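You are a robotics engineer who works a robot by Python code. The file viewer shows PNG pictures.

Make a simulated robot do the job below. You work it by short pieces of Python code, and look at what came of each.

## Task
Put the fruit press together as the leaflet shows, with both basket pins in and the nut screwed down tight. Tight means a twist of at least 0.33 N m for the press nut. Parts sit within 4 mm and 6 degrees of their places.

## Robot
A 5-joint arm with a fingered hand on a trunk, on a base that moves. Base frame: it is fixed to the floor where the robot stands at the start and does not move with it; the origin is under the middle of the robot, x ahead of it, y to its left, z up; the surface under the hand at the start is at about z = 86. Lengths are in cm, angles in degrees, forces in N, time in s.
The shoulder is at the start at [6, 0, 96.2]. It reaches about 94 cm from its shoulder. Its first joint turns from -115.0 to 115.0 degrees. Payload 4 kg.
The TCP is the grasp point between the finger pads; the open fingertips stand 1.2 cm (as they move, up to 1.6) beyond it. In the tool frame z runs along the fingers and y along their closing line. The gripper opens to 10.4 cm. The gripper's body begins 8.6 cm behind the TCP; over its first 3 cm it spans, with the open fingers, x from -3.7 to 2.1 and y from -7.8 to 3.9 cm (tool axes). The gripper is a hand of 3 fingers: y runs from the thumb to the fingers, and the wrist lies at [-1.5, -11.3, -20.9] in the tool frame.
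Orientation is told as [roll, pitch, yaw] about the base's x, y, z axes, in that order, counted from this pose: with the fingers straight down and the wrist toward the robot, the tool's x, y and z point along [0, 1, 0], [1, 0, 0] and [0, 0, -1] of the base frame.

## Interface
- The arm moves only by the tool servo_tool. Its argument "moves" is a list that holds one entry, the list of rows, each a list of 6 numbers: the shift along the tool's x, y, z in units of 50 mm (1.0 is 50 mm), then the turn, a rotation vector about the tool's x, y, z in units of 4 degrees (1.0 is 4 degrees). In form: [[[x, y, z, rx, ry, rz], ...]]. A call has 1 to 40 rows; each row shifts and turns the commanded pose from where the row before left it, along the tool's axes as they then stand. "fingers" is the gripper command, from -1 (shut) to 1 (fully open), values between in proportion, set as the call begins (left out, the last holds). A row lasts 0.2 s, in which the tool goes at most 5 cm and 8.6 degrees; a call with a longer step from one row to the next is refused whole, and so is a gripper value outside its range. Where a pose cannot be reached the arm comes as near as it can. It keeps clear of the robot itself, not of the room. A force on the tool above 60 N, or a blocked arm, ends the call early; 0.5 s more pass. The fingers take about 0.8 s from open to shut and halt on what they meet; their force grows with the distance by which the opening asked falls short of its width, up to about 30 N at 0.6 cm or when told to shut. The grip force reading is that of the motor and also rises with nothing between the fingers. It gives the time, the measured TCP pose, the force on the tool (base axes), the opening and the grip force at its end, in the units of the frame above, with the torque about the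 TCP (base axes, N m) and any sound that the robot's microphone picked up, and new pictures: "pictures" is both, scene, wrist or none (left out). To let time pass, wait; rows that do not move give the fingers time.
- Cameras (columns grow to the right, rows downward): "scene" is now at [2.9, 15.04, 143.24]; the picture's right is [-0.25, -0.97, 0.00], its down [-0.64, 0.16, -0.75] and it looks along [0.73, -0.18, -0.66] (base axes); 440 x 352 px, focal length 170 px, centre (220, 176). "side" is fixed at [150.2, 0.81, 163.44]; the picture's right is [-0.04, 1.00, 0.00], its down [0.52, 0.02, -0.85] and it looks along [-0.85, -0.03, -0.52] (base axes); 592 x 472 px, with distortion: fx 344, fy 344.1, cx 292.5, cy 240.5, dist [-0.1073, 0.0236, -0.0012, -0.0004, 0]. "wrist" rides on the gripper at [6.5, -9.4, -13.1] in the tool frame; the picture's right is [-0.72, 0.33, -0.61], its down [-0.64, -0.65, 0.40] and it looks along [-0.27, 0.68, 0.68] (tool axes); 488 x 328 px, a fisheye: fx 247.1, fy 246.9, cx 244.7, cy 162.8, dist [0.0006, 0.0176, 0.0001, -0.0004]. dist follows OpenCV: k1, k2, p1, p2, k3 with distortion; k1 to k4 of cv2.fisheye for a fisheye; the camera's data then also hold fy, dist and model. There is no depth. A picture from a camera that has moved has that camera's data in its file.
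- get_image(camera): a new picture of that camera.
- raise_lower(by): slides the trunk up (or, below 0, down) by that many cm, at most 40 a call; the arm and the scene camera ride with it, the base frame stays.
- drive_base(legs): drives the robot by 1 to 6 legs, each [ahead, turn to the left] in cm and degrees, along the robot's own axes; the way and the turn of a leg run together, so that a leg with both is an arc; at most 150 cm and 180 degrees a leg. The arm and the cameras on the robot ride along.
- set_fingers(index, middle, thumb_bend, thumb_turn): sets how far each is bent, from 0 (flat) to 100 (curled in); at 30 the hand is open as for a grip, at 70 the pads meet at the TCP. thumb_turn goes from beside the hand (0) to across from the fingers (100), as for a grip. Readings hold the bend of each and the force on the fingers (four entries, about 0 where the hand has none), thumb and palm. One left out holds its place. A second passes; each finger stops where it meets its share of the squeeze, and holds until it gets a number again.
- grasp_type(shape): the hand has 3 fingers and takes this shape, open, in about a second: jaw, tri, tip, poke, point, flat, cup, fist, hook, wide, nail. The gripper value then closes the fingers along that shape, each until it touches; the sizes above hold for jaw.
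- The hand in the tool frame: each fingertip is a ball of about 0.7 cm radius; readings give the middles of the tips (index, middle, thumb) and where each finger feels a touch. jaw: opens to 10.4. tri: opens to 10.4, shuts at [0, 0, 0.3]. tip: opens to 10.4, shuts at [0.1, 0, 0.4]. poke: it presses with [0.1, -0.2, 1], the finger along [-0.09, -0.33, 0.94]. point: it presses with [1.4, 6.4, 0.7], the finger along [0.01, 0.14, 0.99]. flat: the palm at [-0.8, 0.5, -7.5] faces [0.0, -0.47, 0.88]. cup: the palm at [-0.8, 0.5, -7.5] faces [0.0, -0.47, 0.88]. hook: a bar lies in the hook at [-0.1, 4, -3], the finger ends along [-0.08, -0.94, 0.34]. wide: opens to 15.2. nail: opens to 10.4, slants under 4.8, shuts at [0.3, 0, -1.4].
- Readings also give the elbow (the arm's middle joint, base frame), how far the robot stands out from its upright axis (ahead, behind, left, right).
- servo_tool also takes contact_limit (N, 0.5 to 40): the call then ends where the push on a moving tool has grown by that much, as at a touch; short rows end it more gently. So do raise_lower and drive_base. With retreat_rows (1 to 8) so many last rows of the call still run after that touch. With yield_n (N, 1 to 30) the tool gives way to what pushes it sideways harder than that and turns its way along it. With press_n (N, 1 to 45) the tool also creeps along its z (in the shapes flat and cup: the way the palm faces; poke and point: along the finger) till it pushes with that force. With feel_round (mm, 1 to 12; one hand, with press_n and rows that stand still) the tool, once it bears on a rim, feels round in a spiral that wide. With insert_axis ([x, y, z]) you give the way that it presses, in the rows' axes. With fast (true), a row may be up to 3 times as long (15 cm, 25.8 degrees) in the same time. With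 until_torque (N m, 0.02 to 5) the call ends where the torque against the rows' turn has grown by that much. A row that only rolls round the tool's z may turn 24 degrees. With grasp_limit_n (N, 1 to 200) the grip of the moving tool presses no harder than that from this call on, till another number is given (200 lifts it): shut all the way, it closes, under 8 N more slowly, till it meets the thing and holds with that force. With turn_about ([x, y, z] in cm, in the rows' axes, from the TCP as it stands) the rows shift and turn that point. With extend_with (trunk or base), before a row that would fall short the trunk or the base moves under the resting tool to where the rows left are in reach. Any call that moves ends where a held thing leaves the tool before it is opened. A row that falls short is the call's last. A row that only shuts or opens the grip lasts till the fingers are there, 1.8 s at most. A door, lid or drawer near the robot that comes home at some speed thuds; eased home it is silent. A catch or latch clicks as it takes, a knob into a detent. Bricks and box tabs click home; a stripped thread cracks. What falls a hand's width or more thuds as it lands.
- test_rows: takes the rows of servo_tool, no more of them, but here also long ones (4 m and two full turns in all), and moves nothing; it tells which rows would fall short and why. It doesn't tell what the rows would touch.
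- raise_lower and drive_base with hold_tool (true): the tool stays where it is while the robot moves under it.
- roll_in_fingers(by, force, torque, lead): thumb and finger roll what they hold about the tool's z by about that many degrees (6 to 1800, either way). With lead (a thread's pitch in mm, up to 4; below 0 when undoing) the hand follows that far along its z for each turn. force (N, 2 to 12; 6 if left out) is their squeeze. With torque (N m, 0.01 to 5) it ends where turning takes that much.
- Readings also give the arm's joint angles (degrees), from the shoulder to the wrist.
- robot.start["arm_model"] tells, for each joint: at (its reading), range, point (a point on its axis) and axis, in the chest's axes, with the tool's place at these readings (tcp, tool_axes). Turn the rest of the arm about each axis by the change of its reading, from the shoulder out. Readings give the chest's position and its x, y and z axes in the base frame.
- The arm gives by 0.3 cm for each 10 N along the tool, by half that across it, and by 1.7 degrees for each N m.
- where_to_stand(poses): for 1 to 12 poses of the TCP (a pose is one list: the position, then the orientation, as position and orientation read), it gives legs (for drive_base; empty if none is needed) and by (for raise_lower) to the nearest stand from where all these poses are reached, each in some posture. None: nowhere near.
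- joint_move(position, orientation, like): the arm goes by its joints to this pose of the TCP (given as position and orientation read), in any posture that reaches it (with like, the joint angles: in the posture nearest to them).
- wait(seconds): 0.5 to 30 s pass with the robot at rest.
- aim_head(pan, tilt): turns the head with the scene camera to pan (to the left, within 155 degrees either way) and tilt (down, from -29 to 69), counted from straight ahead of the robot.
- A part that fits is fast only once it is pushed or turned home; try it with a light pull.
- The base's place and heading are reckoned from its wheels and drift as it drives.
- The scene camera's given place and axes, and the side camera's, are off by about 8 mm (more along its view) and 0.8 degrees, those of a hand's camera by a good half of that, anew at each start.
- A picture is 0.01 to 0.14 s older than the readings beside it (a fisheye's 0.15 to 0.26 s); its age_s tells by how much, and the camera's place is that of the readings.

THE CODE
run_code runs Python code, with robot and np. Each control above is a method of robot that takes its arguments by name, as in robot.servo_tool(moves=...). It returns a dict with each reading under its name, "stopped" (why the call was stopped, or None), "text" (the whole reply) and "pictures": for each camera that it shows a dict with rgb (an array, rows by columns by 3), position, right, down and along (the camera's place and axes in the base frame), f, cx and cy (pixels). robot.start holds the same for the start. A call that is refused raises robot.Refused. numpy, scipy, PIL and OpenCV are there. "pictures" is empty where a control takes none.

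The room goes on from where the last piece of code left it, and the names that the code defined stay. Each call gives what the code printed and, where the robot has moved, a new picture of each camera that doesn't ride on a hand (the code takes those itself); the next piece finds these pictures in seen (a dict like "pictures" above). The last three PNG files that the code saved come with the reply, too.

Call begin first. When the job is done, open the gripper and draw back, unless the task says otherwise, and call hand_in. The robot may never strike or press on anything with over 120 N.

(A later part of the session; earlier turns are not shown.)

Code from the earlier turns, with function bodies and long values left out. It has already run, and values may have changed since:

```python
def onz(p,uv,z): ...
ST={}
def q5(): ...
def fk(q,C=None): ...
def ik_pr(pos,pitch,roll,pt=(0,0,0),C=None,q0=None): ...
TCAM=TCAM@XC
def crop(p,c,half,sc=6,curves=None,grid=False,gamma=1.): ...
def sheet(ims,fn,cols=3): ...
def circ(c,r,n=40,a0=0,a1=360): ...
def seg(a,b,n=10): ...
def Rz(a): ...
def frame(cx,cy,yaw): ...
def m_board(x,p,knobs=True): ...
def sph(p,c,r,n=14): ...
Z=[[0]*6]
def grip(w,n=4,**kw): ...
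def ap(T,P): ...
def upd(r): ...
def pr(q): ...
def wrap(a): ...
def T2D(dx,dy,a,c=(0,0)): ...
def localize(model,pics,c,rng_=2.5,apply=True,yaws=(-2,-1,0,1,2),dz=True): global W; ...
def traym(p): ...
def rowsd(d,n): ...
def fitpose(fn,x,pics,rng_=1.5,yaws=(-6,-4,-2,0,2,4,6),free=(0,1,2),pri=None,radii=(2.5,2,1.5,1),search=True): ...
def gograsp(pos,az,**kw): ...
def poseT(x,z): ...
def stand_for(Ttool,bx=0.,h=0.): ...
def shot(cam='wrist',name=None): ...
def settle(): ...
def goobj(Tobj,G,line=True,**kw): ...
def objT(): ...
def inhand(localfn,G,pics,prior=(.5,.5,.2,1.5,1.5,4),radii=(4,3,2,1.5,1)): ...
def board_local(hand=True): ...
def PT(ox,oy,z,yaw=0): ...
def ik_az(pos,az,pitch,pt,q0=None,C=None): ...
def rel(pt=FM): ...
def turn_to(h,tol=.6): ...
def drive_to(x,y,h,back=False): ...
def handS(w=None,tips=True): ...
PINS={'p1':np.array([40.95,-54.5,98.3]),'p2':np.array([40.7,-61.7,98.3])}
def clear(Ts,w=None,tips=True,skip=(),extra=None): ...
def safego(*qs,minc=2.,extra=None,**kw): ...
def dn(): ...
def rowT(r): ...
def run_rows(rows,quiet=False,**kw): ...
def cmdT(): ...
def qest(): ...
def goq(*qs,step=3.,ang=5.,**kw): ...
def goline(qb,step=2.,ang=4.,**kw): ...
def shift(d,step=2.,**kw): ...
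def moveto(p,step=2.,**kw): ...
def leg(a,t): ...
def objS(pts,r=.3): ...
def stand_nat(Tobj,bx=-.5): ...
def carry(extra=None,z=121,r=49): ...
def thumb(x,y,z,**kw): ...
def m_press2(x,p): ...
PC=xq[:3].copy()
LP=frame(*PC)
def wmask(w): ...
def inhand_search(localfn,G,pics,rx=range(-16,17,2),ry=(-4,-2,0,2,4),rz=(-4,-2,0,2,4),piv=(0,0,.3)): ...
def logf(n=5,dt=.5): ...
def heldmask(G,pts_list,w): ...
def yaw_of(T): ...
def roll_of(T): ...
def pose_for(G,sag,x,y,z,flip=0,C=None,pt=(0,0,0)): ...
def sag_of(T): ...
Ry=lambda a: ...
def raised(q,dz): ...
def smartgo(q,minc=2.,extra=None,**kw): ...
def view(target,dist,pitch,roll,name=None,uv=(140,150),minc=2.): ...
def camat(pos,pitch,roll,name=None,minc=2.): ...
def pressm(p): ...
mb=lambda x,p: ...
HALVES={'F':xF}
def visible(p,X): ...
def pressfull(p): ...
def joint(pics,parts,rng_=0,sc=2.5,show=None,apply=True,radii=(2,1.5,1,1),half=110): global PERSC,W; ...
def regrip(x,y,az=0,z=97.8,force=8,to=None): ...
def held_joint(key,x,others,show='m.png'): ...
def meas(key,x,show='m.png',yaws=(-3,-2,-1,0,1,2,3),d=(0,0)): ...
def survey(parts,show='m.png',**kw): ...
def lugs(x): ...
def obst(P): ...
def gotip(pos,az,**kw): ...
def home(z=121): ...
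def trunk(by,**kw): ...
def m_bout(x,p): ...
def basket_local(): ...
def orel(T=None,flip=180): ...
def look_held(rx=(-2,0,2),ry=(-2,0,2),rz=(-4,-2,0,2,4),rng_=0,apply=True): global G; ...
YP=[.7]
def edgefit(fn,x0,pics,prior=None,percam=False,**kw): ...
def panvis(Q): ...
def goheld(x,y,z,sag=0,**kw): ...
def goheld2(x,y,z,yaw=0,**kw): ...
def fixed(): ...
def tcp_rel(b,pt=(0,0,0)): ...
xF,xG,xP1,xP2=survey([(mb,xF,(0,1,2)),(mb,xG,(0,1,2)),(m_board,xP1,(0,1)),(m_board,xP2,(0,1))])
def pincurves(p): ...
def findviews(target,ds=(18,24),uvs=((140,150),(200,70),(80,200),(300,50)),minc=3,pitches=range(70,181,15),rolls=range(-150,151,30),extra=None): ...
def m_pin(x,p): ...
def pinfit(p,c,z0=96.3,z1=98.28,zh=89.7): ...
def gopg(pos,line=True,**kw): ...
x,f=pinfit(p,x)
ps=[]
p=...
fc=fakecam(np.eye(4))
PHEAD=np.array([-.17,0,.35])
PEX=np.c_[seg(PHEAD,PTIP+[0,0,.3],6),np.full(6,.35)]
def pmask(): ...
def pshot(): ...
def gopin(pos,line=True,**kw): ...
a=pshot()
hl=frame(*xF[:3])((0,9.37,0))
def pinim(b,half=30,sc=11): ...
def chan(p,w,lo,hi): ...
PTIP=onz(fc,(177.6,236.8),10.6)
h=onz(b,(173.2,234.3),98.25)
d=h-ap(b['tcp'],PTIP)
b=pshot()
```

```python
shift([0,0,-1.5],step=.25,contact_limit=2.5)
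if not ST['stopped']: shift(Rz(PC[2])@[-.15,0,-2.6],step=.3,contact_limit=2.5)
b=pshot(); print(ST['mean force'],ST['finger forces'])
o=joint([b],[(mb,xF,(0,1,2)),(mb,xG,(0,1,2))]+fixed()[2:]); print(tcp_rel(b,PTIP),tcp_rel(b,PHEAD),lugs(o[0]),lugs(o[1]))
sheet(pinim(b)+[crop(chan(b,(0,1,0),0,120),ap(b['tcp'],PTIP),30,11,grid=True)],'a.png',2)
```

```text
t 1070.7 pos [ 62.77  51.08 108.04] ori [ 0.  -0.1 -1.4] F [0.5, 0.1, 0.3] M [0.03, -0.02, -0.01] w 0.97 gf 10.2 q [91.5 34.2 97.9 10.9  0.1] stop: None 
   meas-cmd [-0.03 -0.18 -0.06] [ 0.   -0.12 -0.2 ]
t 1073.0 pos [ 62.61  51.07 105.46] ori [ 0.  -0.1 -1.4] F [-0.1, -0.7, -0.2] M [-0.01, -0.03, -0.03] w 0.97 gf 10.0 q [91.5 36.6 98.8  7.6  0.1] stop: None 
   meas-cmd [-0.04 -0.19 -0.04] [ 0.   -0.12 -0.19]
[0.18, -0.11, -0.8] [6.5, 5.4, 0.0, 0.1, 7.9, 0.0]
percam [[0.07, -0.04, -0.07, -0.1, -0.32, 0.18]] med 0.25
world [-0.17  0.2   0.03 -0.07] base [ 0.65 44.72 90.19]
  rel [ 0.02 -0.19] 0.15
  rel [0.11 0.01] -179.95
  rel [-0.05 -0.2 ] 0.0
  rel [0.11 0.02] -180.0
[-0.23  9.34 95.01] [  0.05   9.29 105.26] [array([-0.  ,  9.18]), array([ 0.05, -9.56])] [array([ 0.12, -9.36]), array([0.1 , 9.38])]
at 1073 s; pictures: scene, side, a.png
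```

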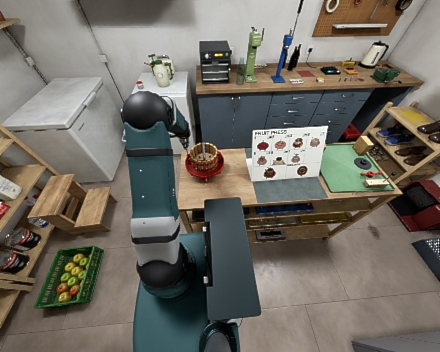

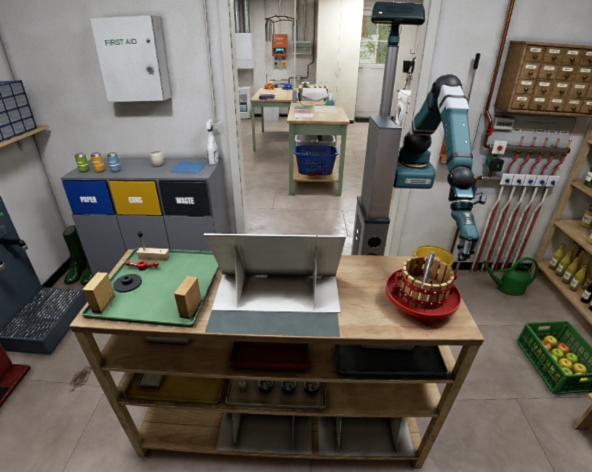

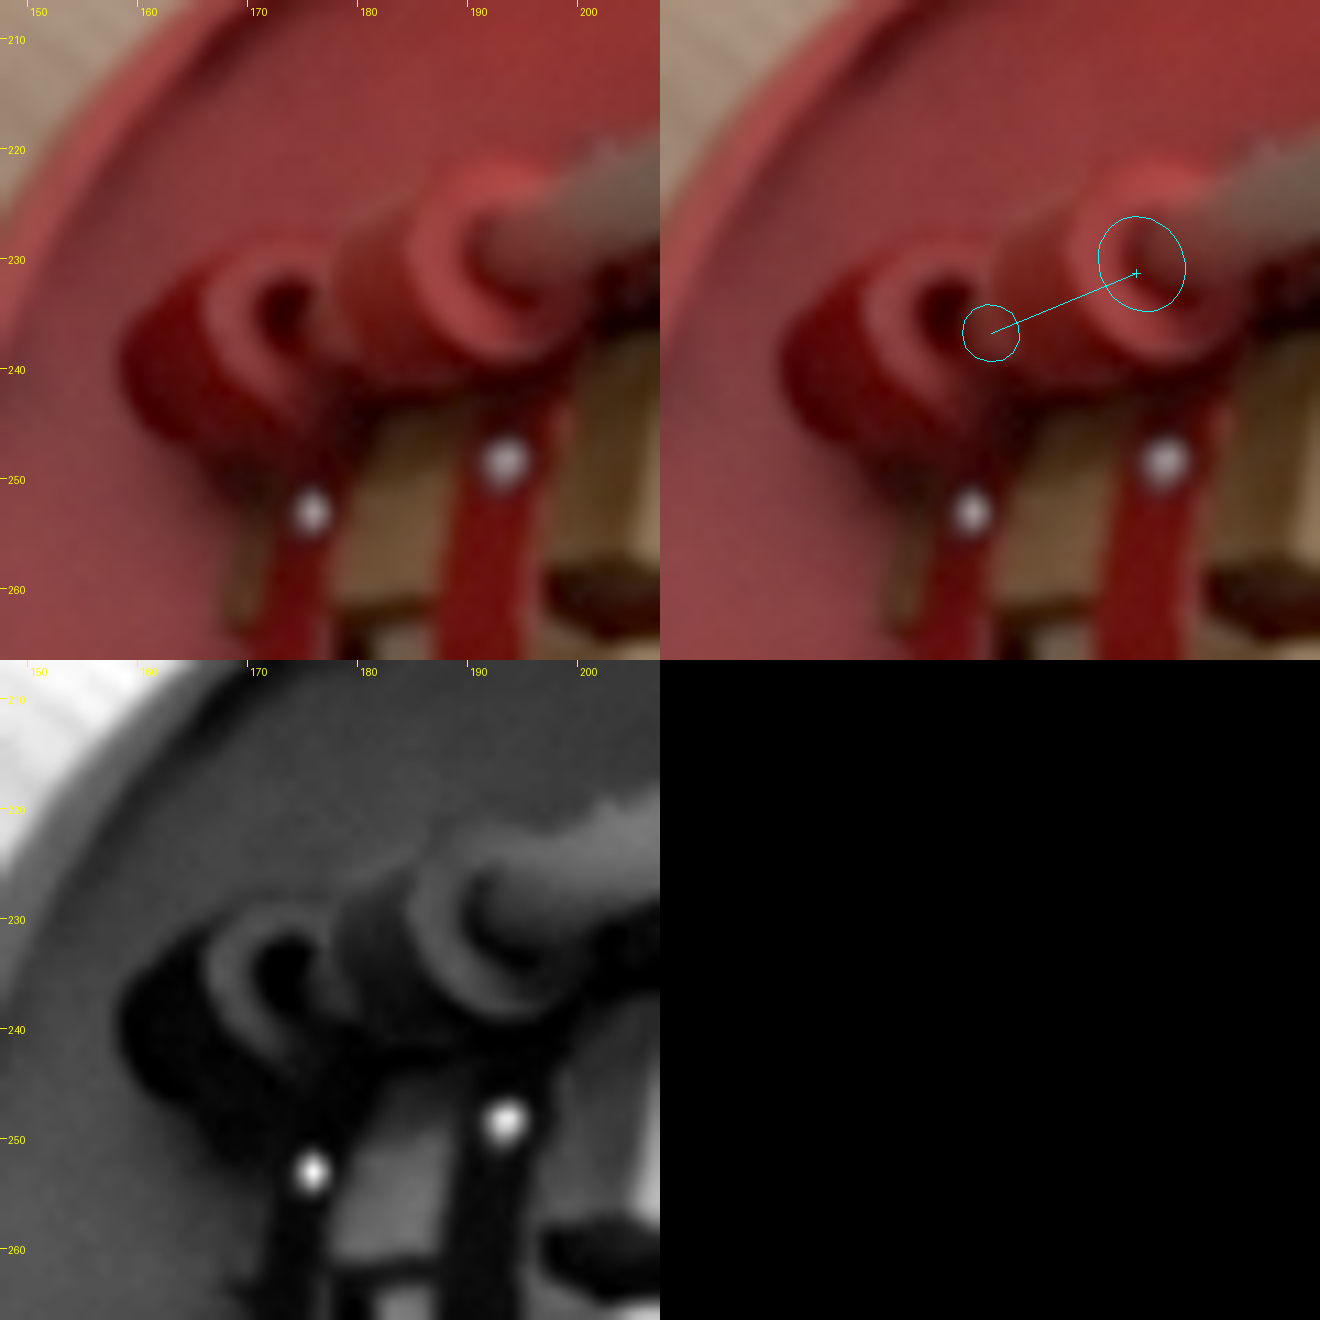

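```python
for dz in(1.5,1.2,1.2):
    shift([0,0,-dz],step=.2,contact_limit=3.5); print('tip',rel(PTIP))
    if ST['stopped']: break
b=pshot(); print(ST['mean force'],ST['finger forces'],ST['fingertips'])
sheet([crop(b,(205,220),(60,45),10,gamma=.7)],'a.png',2)
```

```text
t 1075.6 pos [ 62.78  50.97 103.96] ori [ 0.  -0.1 -1.4] F [-1.4, -0.2, 0.2] M [0.0, -0.03, 0.01] w 0.95 gf 7.1 q [91.5 38.3 99.   5.7  0.1] stop: None 
   meas-cmd [-0.05 -0.09 -0.04] [ 0.   -0.12 -0.19]
tip [-0.17  9.36 93.36]
t 1077.3 pos [ 62.91  50.84 102.8 ] ori [ 0.  -0.1 -1.4] F [-0.5, -0.7, -0.5] M [-0.05, 0.01, 0.01] w 0.95 gf 7.1 q [91.5 39.6 98.9  4.5  0.1] stop: None 
   meas-cmd [ 0.08 -0.22  0.  ] [ 0.   -0.12 -0.19]
tip [-0.04  9.23 92.2 ]
t 1079.3 pos [ 62.71  50.82 101.65] ori [ 0.1 -0.1 -1.4] F [0.0, -0.4, 0.8] M [-0.03, -0.02, -0.02] w 0.89 gf 9.7 q [91.5 40.8 99.2  2.9  0.1] stop: None 
   meas-cmd [-0.12 -0.24  0.05] [ 0.1  -0.12 -0.2 ]
tip [-0.24  9.23 91.05]
[0.44, 0.02, 1.06] [6.8, 7.2, 0.1, 0.1, 8.5, 0.0] [[0.54, 0.99, 0.35], [-1.19, 0.93, 0.46], [-0.02, -1.34, 0.26]]
at 1080 s; pictures: scene, side, a.png
```

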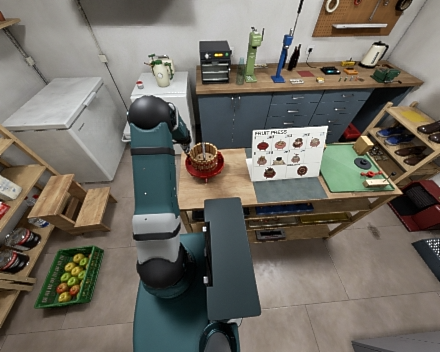

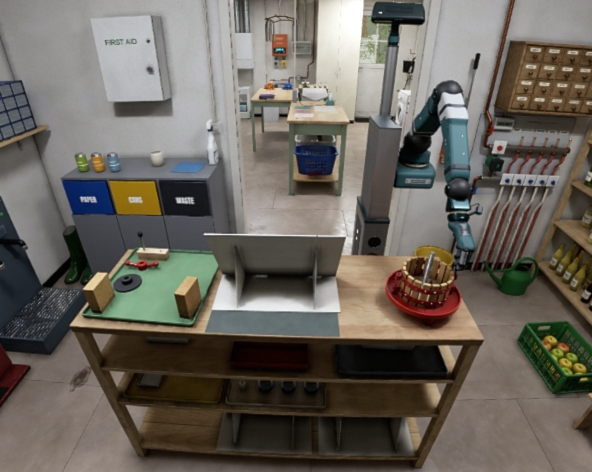

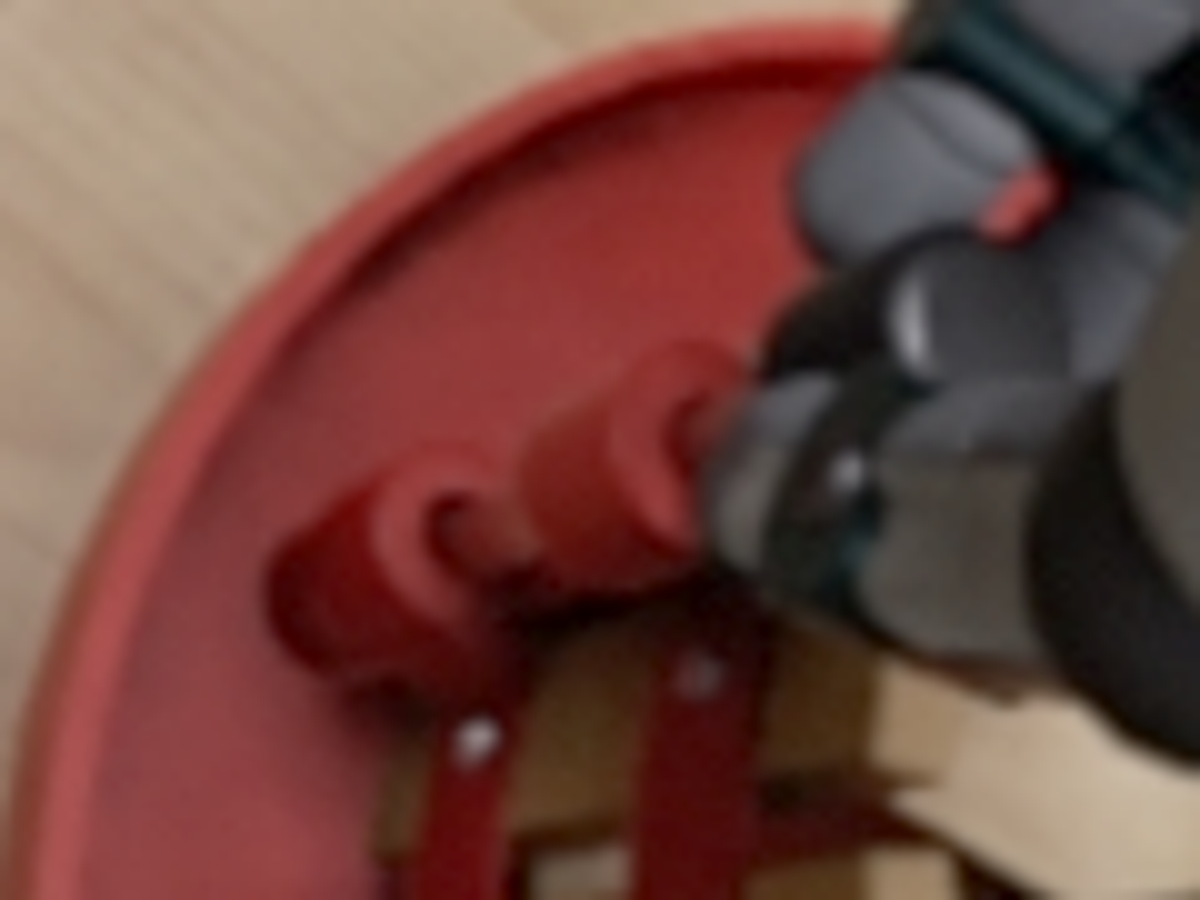

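```python
for i in range(3):
    shift([0,0,-.17],step=.06,contact_limit=3.5,quiet=True); st=ST['stopped']; settle(); print('tip',rel(PTIP),ST['mean force'],ST['finger forces'],ST['fingertips'],st)
    if st or ST['mean force'][2]>4: break
b=pshot()
sheet([crop(b,(205,220),(60,45),8,gamma=.7)],'a.png',2)
```

```text
tip [-0.12  9.24 91.09] [0.1, -0.21, 2.61] [7.0, 7.2, 0.1, 0.0, 8.7, 0.1] [[0.54, 0.99, 0.35], [-1.19, 0.93, 0.46], [-0.02, -1.34, 0.26]] None
tip [-0.1   9.31 91.1 ] [-0.24, -0.29, 1.92] [6.2, 7.5, 0.1, 0.1, 8.9, 0.1] [[0.64, 0.98, 0.49], [-1.19, 0.93, 0.46], [-0.02, -1.34, 0.26]] stopped in row 3: the force on the tool changed by as much as was asked; the commanded pose now lies on the row's line, as far along as the tool got
at 1083 s; pictures: scene, side, a.png
```

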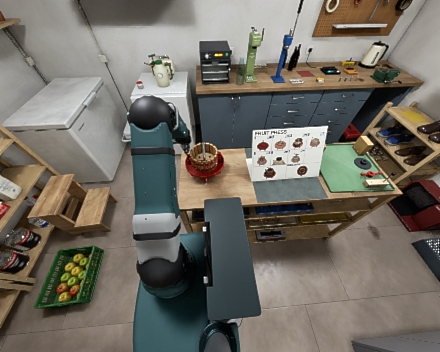

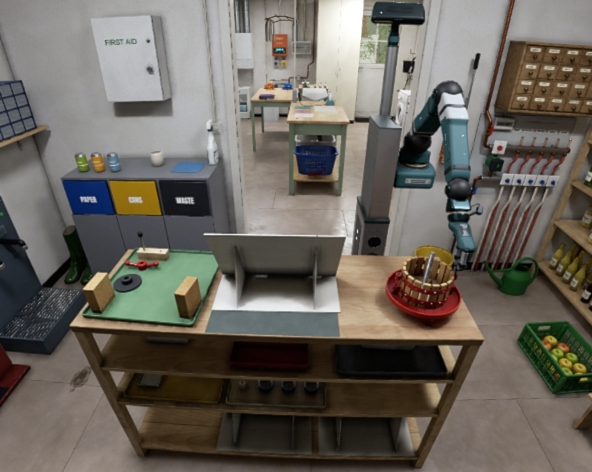

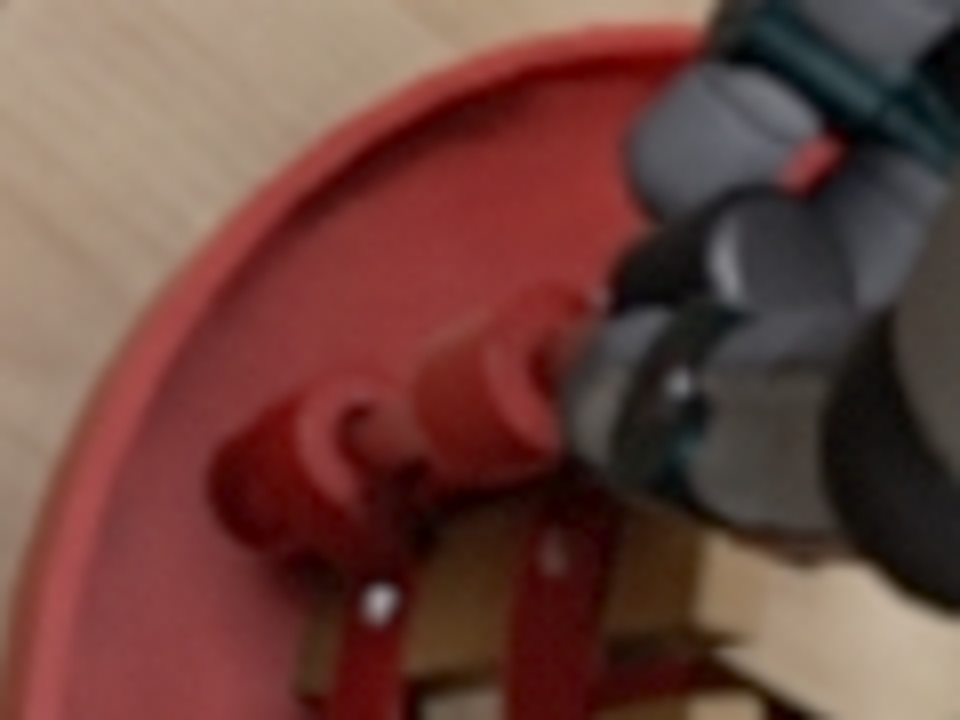

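```python
shift([0,0,.08],quiet=True); grip(3.6,6); print(ST['finger forces']); shift([0,0,10],step=1.5,quiet=True)
PINS['pl']=LP((0,9.35,102.4))
grip(10,4)
YP[0]=.5
xF,xG,xP1,xP2=survey([(mb,xF,(0,1,2)),(mb,xG,(0,1,2)),(m_board,xP1,(0,1)),(m_board,xP2,(0,1))])
print(lugs(xF),lugs(xG)); HALVES['F']=xF; HALVES['G']=xG
```

```text
[0.0, 0.0, 0.0, 0.0, 0.0, 0.0]
Traceback (most recent call last):
  File "code130", line 5, in <module>
    xF,xG,xP1,xP2=survey([(mb,xF,(0,1,2)),(mb,xG,(0,1,2)),(m_board,xP1,(0,1)),(m_board,xP2,(0,1))])
                  ~~~~~~^^^^^^^^^^^^^^^^^^^^^^^^^^^^^^^^^^^^^^^^^^^^^^^^^^^^^^^^^^^^^^^^^^^^^^^^^^^
  File "code81", line 7, in survey
    a=view((62.9,41.4,94),33,168,0,'c1'); b=camat(LP((0,9.35,125)),158,0,'c2'); c=camat(LP((0,-9.35,123)),165,0,'c3')
                                                                                  ~~~~~^^^^^^^^^^^^^^^^^^^^^^^^^^^^^^
  File "code73", line 15, in camat
    q,e=ik_pr(np.array(pos,float),pitch,roll,TCAM[:3,3],q0=qest()); assert e<.3,(q,e)
                                                                           ^^^^
AssertionError: (array([112.  ,  60.07,  47.78,  57.15,   0.  ]), np.float64(1.9781987794620486))
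at 1094 s; pictures: scene, side
```

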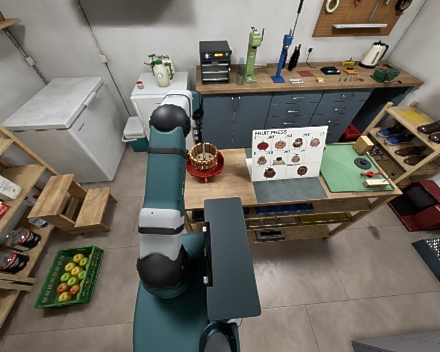

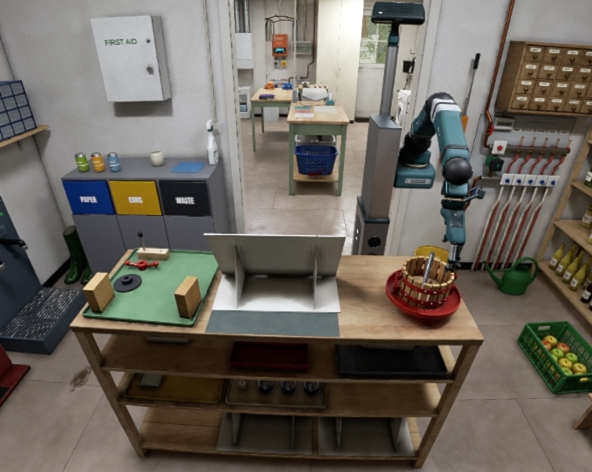

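```python
b=shot('wrist'); b['mask']=wmask(ST['grip_width'])
a=view((62.9,41.4,94),33,168,0,'c1')
for roll in(-20,-40,20,40,-60):
    q,e=ik_pr(LP((0,-9.35,125)),165,roll,TCAM[:3,3],q0=qest()); print(roll,q,e,clear([fk(q)]))
```

```text
-20 [112.    68.43  27.55  69.02 -20.  ] 0.48725599505333295 {}
-40 [110.5   76.04  12.3   76.66 -40.  ] 1.3356276462596108 {}
20 [112.    52.48  59.94  52.58  20.  ] 2.566585126444941 {}
40 [112.    47.45  70.49  47.06  40.  ] 2.116357535333638 {}
-60 [108.03  75.96  12.3   76.74 -60.  ] 2.3882150415887975 {}
at 1096 s; pictures: scene, side
```

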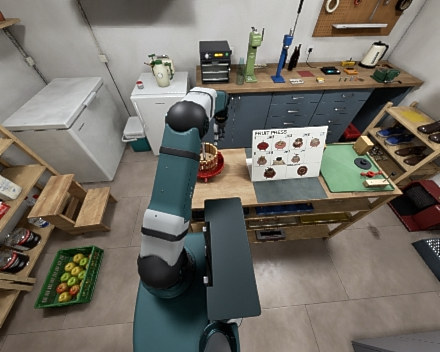

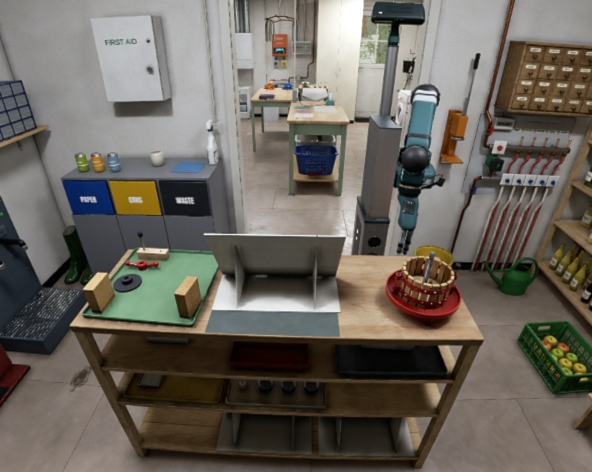

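```python
c=camat(LP((0,-7,124)),165,0,'c3')
xF,xG,xP1,xP2=joint([a,b,c],[(mb,xF,(0,1,2)),(mb,xG,(0,1,2)),(m_board,xP1,(0,1)),(m_board,xP2,(0,1))],show='m.png')
print(lugs(xF),lugs(xG)); HALVES['F']=xF; HALVES['G']=xG
sheet([crop(p,LP((0,s_*9.35,97)),30,7,gamma=.7,curves=[LP((0,s_*9.35,102.3))] if s_>0 else None) for p,s_ in((a,1),(b,1),(c,-1))],'m2.png',3)
```

```text
percam [[-0.02, -0.01, -0.03, -0.05, -0.02, 0.01], [-0.06, -0.02, 0.02, -0.15, 0.2, -0.1], [0.05, 0.03, 0.05, 0.0, 0.17, -0.12]] med 0.19
world [ 0.12 -0.15 -0.08  0.03] base [ 0.52 44.78 90.26]
  rel [-0.03  0.01] 0.13
  rel [0.01 0.16] 179.92
  rel [-0.05 -0.18] 0.0
  rel [0.11 0.05] -180.0
[array([-0.05,  9.38]), array([-0.01, -9.36])] [array([-0.  , -9.21]), array([0.03, 9.53])]
at 1097 s; pictures: scene, side, m.png, m2.png
```

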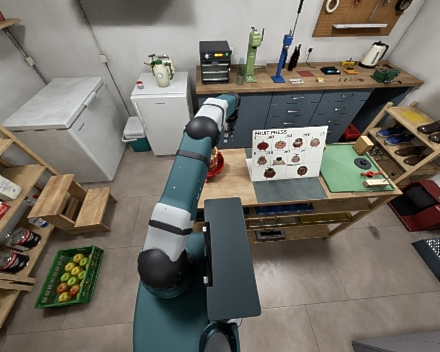

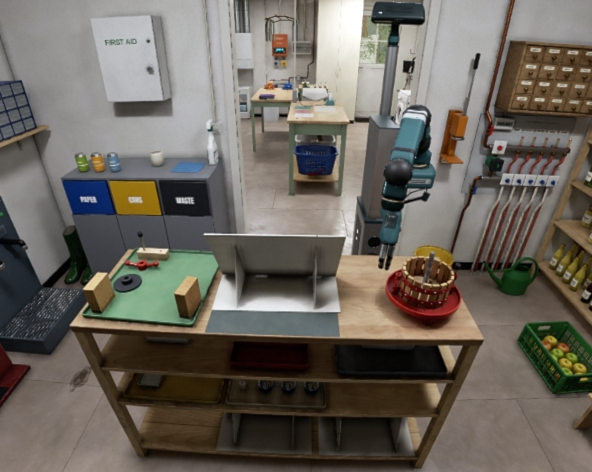

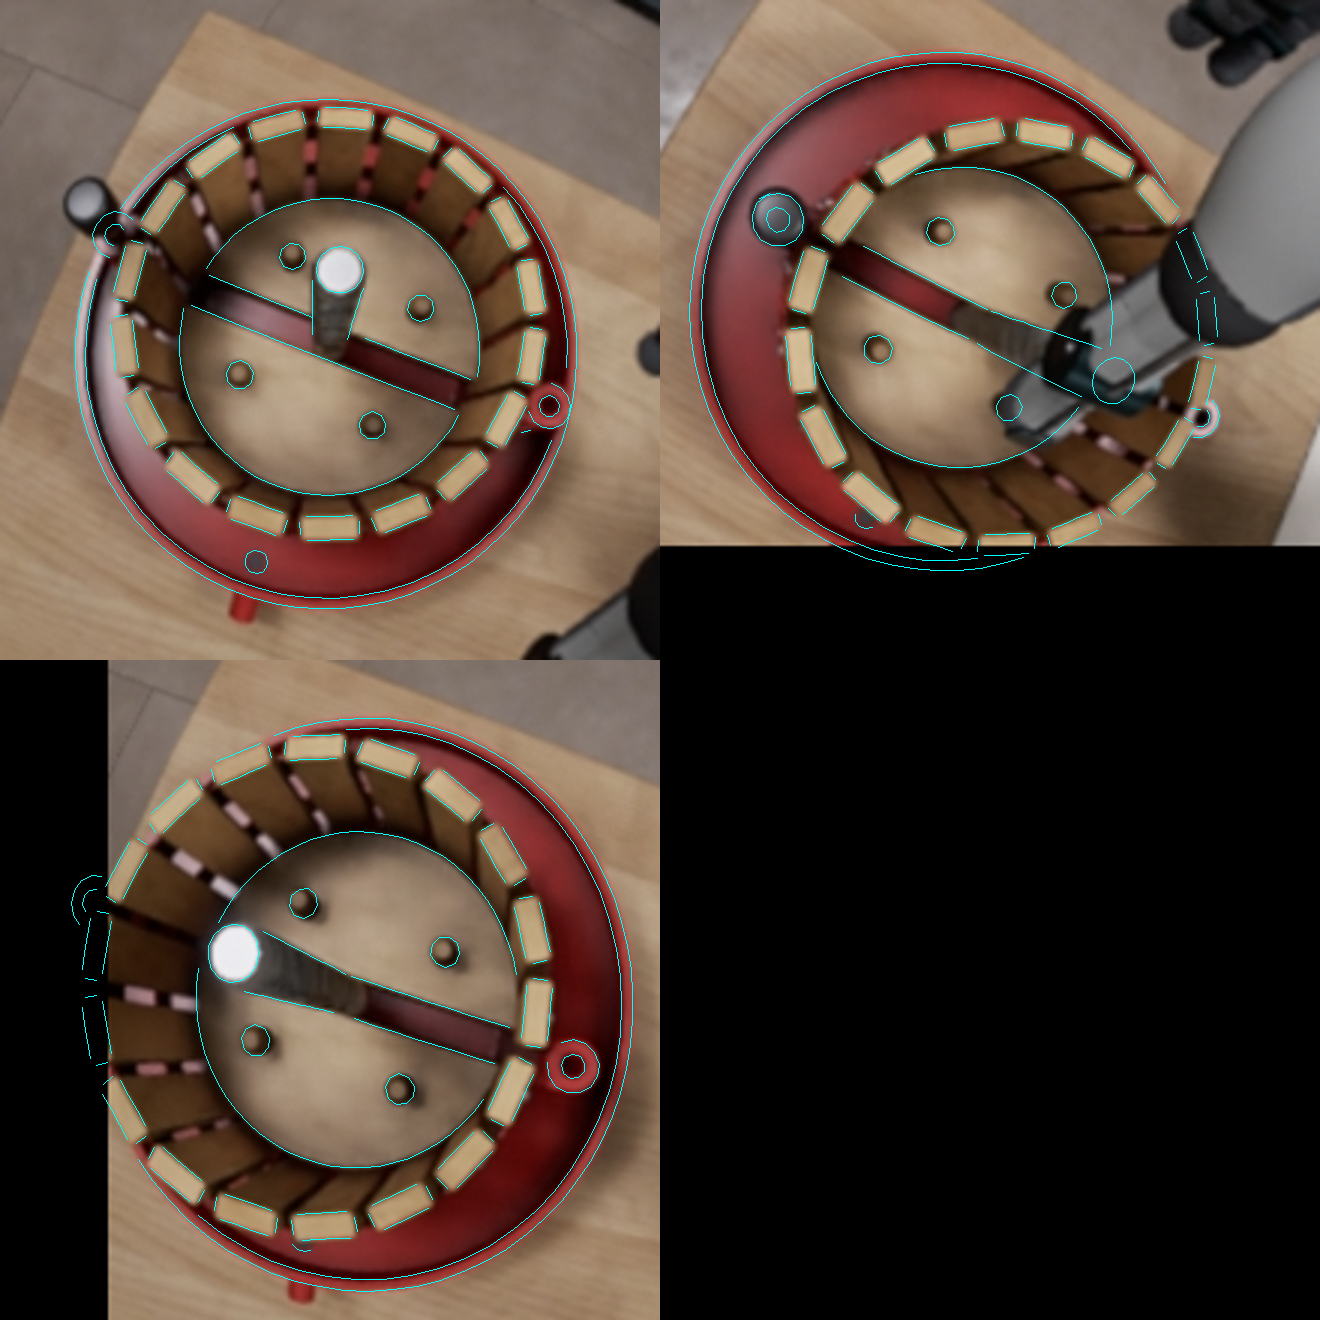

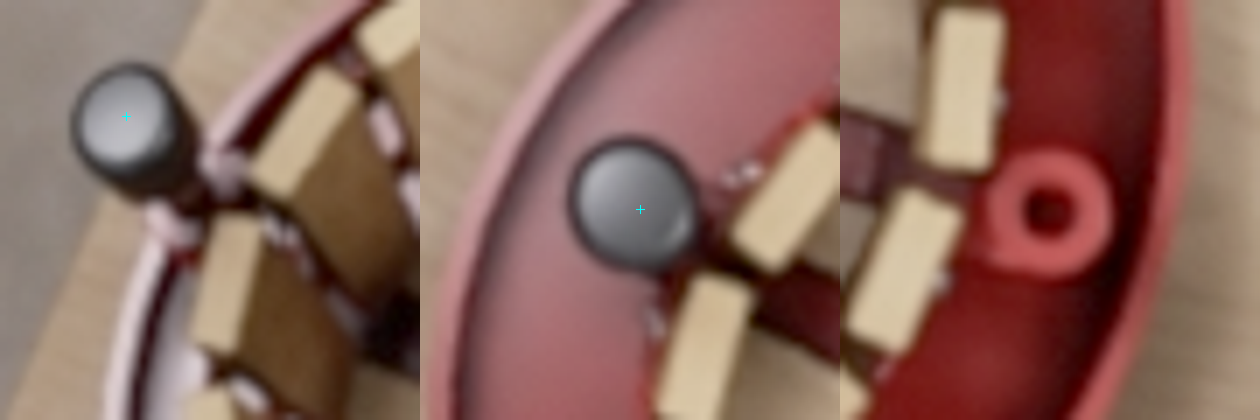

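```python
home()
drive_to(0,-33,0,back=True)
upd(robot.aim_head(pan=-30,tilt=50))
a=view((58,-48,88),39,165,0,'t1'); b=view((52,-55,88),38,150,40,'t2')
localize(traym,[a,b],(55,-50),rng_=3.5)
c=PINS['p2']
gopg(c+[0,0,8],line=False,quiet=True); grip(3.8,4)
gopg(c+[0,0,2.5]); settle()
p=shot('wrist'); p['mask']=wmask(ST['grip_width']); x,f=pinfit(p,c,zh=90.1)
print('pin in tool',ap(np.linalg.inv(p['tcp']),(x[0],x[1],97.3)))
sheet([crop(p,c-[0,0,3],60,5.5,gamma=.6,curves=f(x,p)),crop(b,(200,164),(160,160),2,curves=traym(b))],'a.png',2)
```

```text
base [  0.28 -31.96   0.66] t 1115.0
Traceback (most recent call last):
  File "code133", line 4, in <module>
    a=view((58,-48,88),39,165,0,'t1'); b=view((52,-55,88),38,150,40,'t2')
                                         ~~~~^^^^^^^^^^^^^^^^^^^^^^^^^^^^
  File "code73", line 12, in view
    q,e=aimq(target,dist,pitch,roll,uv,q0=qest()); assert e<0.5,(q,e)
                                                          ^^^^^
AssertionError: (array([ 41.71,   9.86, 147.  ,  -6.86,  40.  ]), np.float64(0.8904638844814909))
at 1120 s; pictures: scene, side
```

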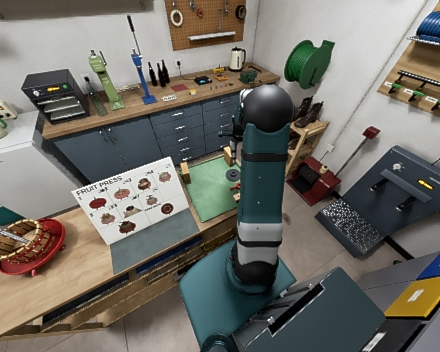

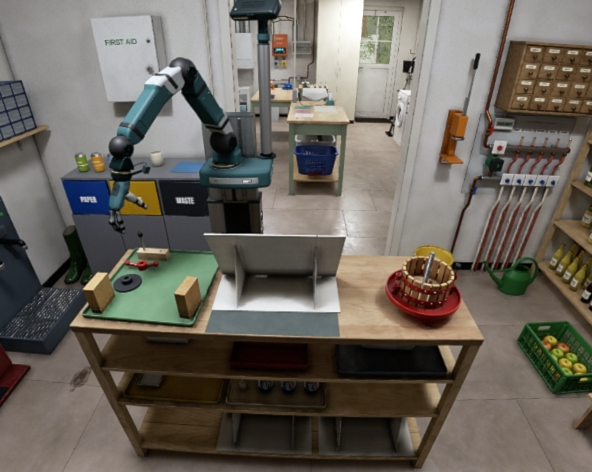

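```python
b=view((54,-56,88),38,152,40,'t2')
localize(traym,[a,b],(55,-50),rng_=3.5)
c=PINS['p2']
gopg(c+[0,0,8],line=False,quiet=True); grip(3.8,4)
gopg(c+[0,0,2.5]); settle()
p=shot('wrist'); p['mask']=wmask(ST['grip_width']); x,f=pinfit(p,c,zh=90.1)
print('pin in tool',ap(np.linalg.inv(p['tcp']),(x[0],x[1],97.3)))
sheet([crop(p,c-[0,0,3],60,5.5,gamma=.6,curves=f(x,p)),crop(b,(200,164),(160,160),2,curves=traym(b))],'a.png',2)
```

```text
fit [-0.21  1.1  -0.71  0.04] sd [0.05 0.05 0.07 0.04] n [181, 165] med 0.22
base now [  0.29 -33.72   1.37]
t 1128.8 pos [ 40.81 -61.44 101.01] ori [  0.1   0.1 -41.1] F [0.6, -0.7, 0.7] M [-0.03, 0.02, -0.02] w 3.82 gf 0.2 q [ 42.4  23.5 135.3 -15.6   0.2] stop: None 
   meas-cmd [-0.03  0.1  -0.14] [ 0.13  0.01 -0.12]
fit [ 40.61 -61.46  -0.     0.  ] sd [0.01 0.02 0.   0.01] n [43] med 0.11
pin in tool [-0.11 -0.17  3.67]
at 1129 s; pictures: scene, side, a.png
```

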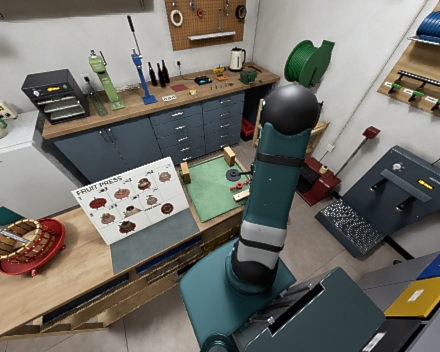

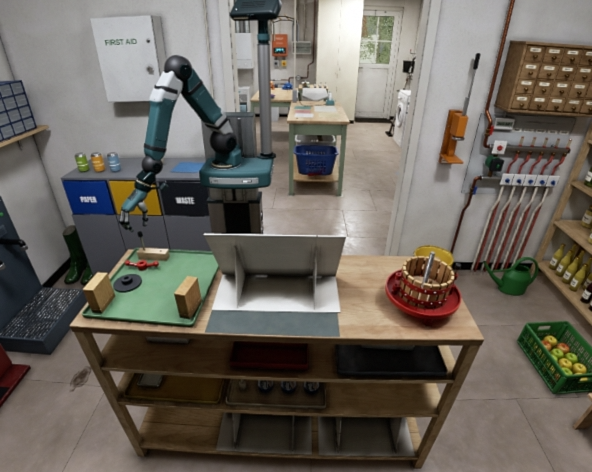

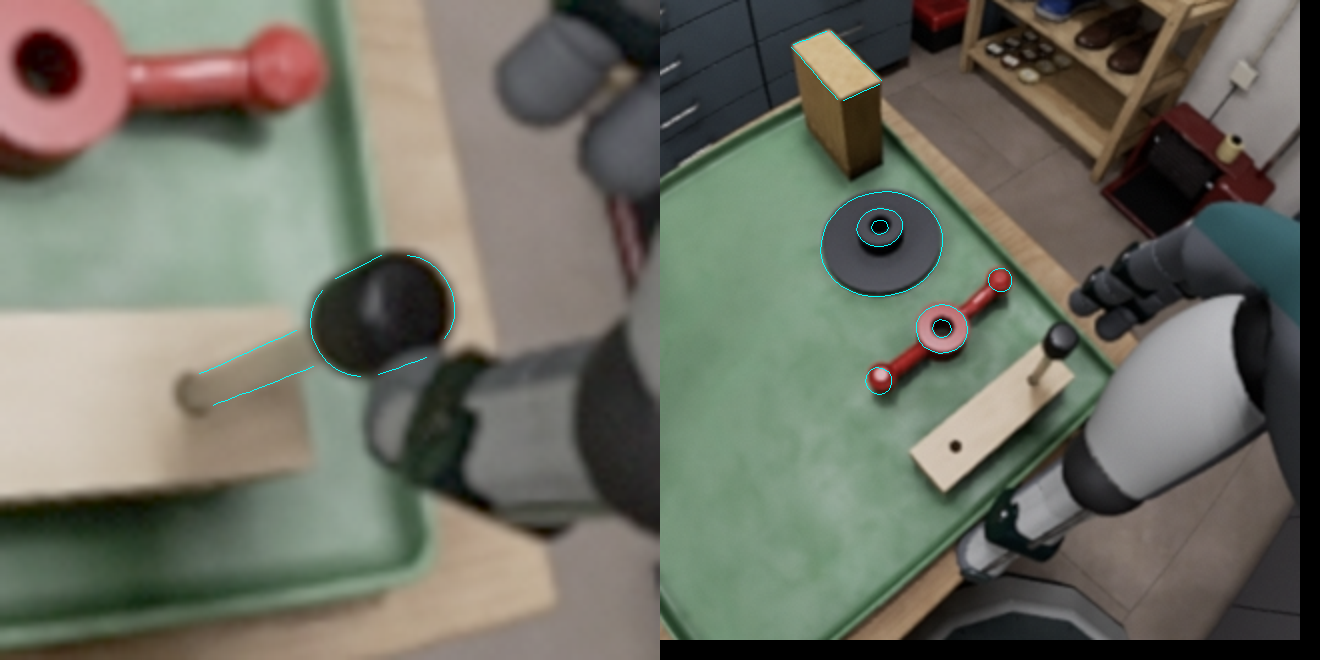

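```python
d=p['tcp'][:3,:3]@(ap(np.linalg.inv(p['tcp']),(x[0],x[1],97.3))-[-.2,-.02,.35]); print(d)
shift([d[0],d[1],0],step=.3,quiet=True); shift([0,0,d[2]],step=1,contact_limit=4); settle()
p=shot('wrist'); p['mask']=wmask(ST['grip_width']); x,f=pinfit(p,x,zh=90.1)
e=ap(np.linalg.inv(p['tcp']),(x[0],x[1],97.3)); print('pin in tool',e)
assert np.abs(e-[-.2,0,.35]).max()<.3
r=upd(robot.servo_tool(moves=[Z*8],fingers=-1,grasp_limit_n=10)); logf(2)
assert min(ST['finger forces'][:2])>2
ims=[]; ps=[]
for dz in(1,1.2,1.5,2.5):
    shift([0,0,dz],step=.4,contact_limit=5,quiet=True); st=ST['stopped']; settle(); p=shot('wrist'); ps.append(p); print(ST['finger forces'],ST['fingertips'],ST['mean force'],st)
    ims.append(crop(p,(200,222),(44,30),7.5,gamma=.8,grid=True))
    if st: break
sheet(ims,'a.png',2)
```

```text
[-0.04  0.18 -3.32]
t 1131.4 pos [ 40.88 -61.4   97.73] ori [  0.2   0.  -41.1] F [0.7, 0.2, 0.9] M [-0.01, 0.0, 0.01] w 3.82 gf 0.0 q [ 42.3  29.4 134.8 -21.1   0.3] stop: None 
   meas-cmd [ 0.08 -0.04 -0.1 ] [ 0.14 -0.13 -0.25]
fit [ 40.55 -61.58  -0.    -0.  ] sd [0.02 0.04 0.01 0.01] n [25] med 0.13
pin in tool [-0.2  -0.08  0.38]
1135.5 0.92 6.9 [4.8, 4.0] 7.4 [[0.66, 1.25, 0.43], [-1.13, 0.99, 0.4], [0.06, -1.38, 0.29]] [67.0, 67.0, 66.0, 100.0] [-0.2, -0.4, 1.8] [-0.02, -0.01, 0.0]
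1136.0 0.92 6.9 [4.8, 4.0] 7.4 [[0.66, 1.25, 0.43], [-1.13, 0.99, 0.4], [0.06, -1.38, 0.29]] [67.0, 67.0, 66.0, 100.0] [0.2, -0.3, 0.2] [0.0, 0.0, 0.0]
[4.6, 3.7, 0.0, 0.0, 7.1, 0.0] [[0.66, 1.25, 0.43], [-1.13, 0.99, 0.4], [0.06, -1.38, 0.29]] [0.06, -0.6, -0.61] None
[4.7, 3.8, 0.1, 0.0, 7.1, 0.0] [[0.66, 1.25, 0.43], [-1.13, 0.99, 0.4], [0.06, -1.38, 0.29]] [-0.06, -0.08, -0.48] None
[4.4, 4.1, 0.0, 0.1, 7.5, 0.1] [[0.66, 1.25, 0.43], [-1.13, 0.99, 0.4], [0.06, -1.38, 0.29]] [0.13, 0.33, -0.65] None
[4.9, 4.5, 0.0, 0.0, 7.4, 0.0] [[0.66, 1.25, 0.43], [-1.13, 0.99, 0.4], [0.06, -1.38, 0.29]] [0.2, 0.29, -0.36] None
at 1143 s; pictures: scene, side, a.png
```

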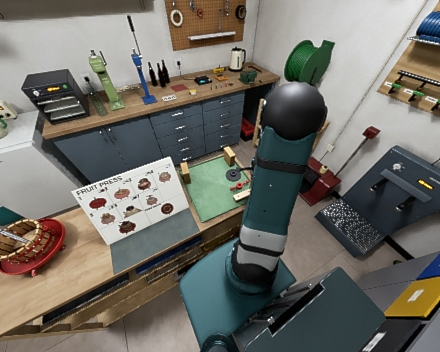

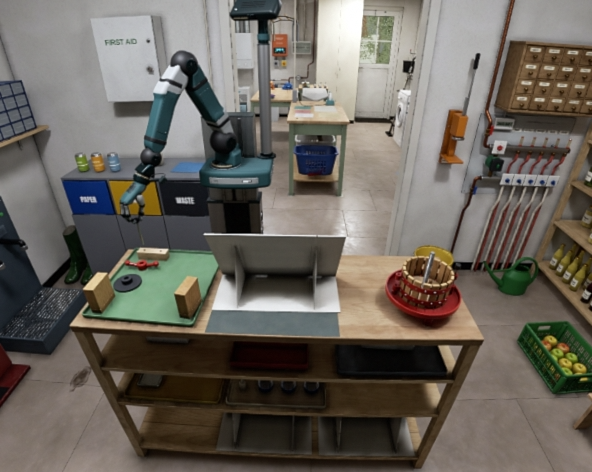

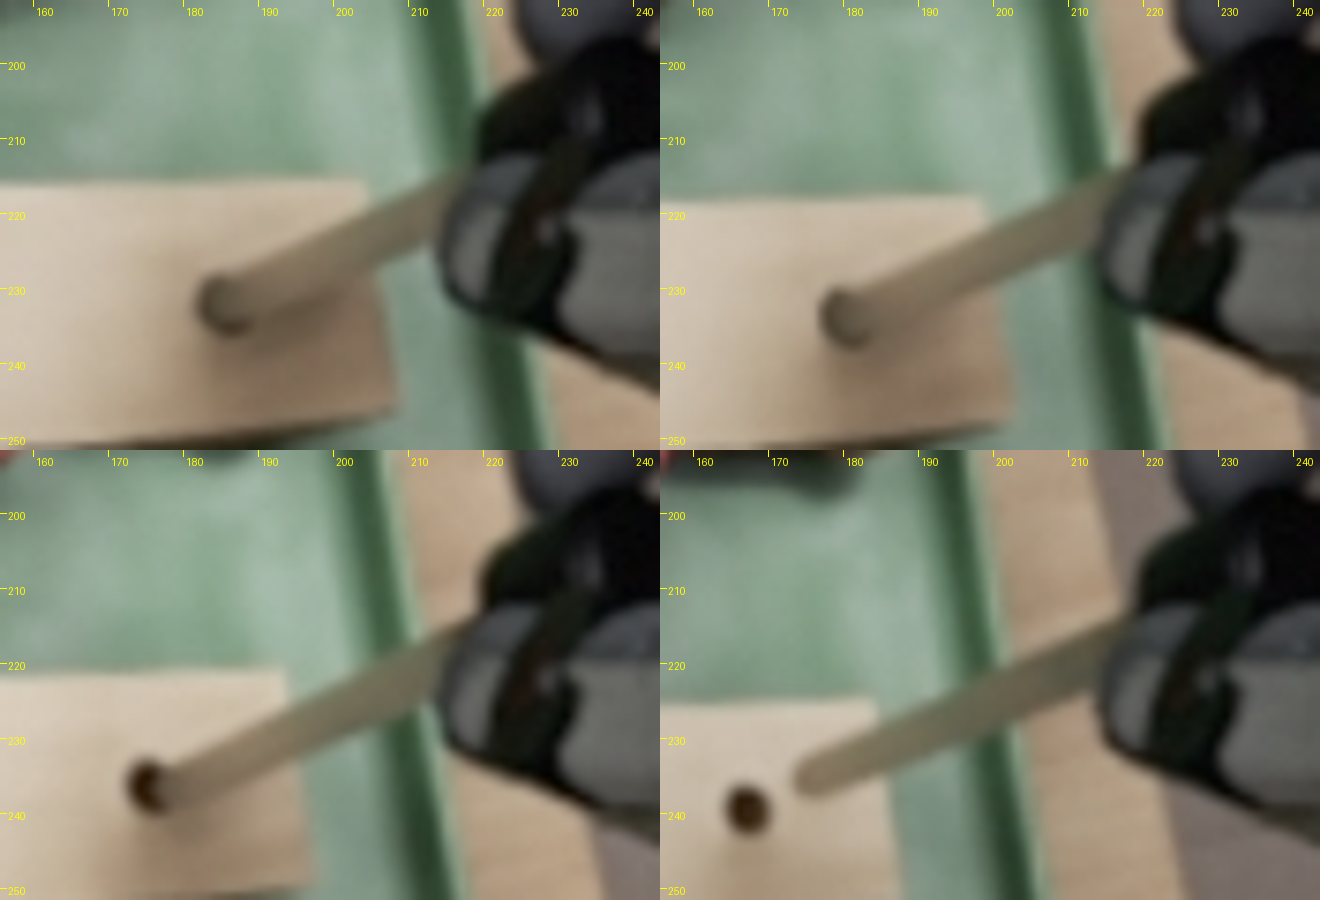

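```python
PINS.pop('p2'); PTIP=onz(fc,(177,236),10.6)
shift([0,0,8],quiet=True); carry(extra=PEX,z=121); print(q5(),ST['grip_width'],ST['finger forces'])
drive_to(0.3,25,90)
upd(robot.aim_head(pan=-85,tilt=52)); print(ST['grip_width'],ST['finger forces'])
q,e=ik_pr(LP((-8,0,112)),143,0,pt=PTIP,q0=[90,10,120]); print(q,e)
qa=qest(); qa[0]=q[0]
safego(qa,q,extra=PEX,quiet=True); a=pshot()
gopin(LP((-2,-12,110)),quiet=True); b=pshot()
YP[0]=.7
o=joint([a,b],fixed(),rng_=3,show='m.png'); print(ST['finger forces'])
sheet([crop(p,(200,222),(44,30),7.5,gamma=.8,grid=True) for p in(a,b)],'a.png',2)
```

```text
[  0.1  -6.6 129.9  19.4   0.2] 0.86 [4.4, 3.6, 0.0, 0.0, 7.8, 0.0]
base [ 0.23 23.71 89.27] t 1155.1
0.98 [3.9, 3.5, 0.0, 0.0, 7.0, 0.1]
[ 79.44  13.27 103.57  26.15   0.  ] 1.5888218580782548e-14
fit [-0.27 -1.02  0.28  0.05] sd [0.05 0.05 0.08 0.04] n [427, 484] med 0.24
base now [ 0.42 24.98 88.99]
percam [[0.04, 0.01, 0.09, -0.04, 0.03, -0.14], [-0.06, 0.03, -0.06, -0.03, 0.09, -0.03]] med 0.24
world [-0.   -0.03 -0.01  0.03] base [ 0.43 25.   89.  ]
  rel [-0.03  0.01] 0.13
  rel [0.01 0.16] 179.92
  rel [-0.05 -0.18] 0.0
  rel [0.11 0.05] -180.0
[6.5, 5.6, 0.0, 0.0, 9.5, 0.0]
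at 1165 s; pictures: scene, side, m.png, a.png
```

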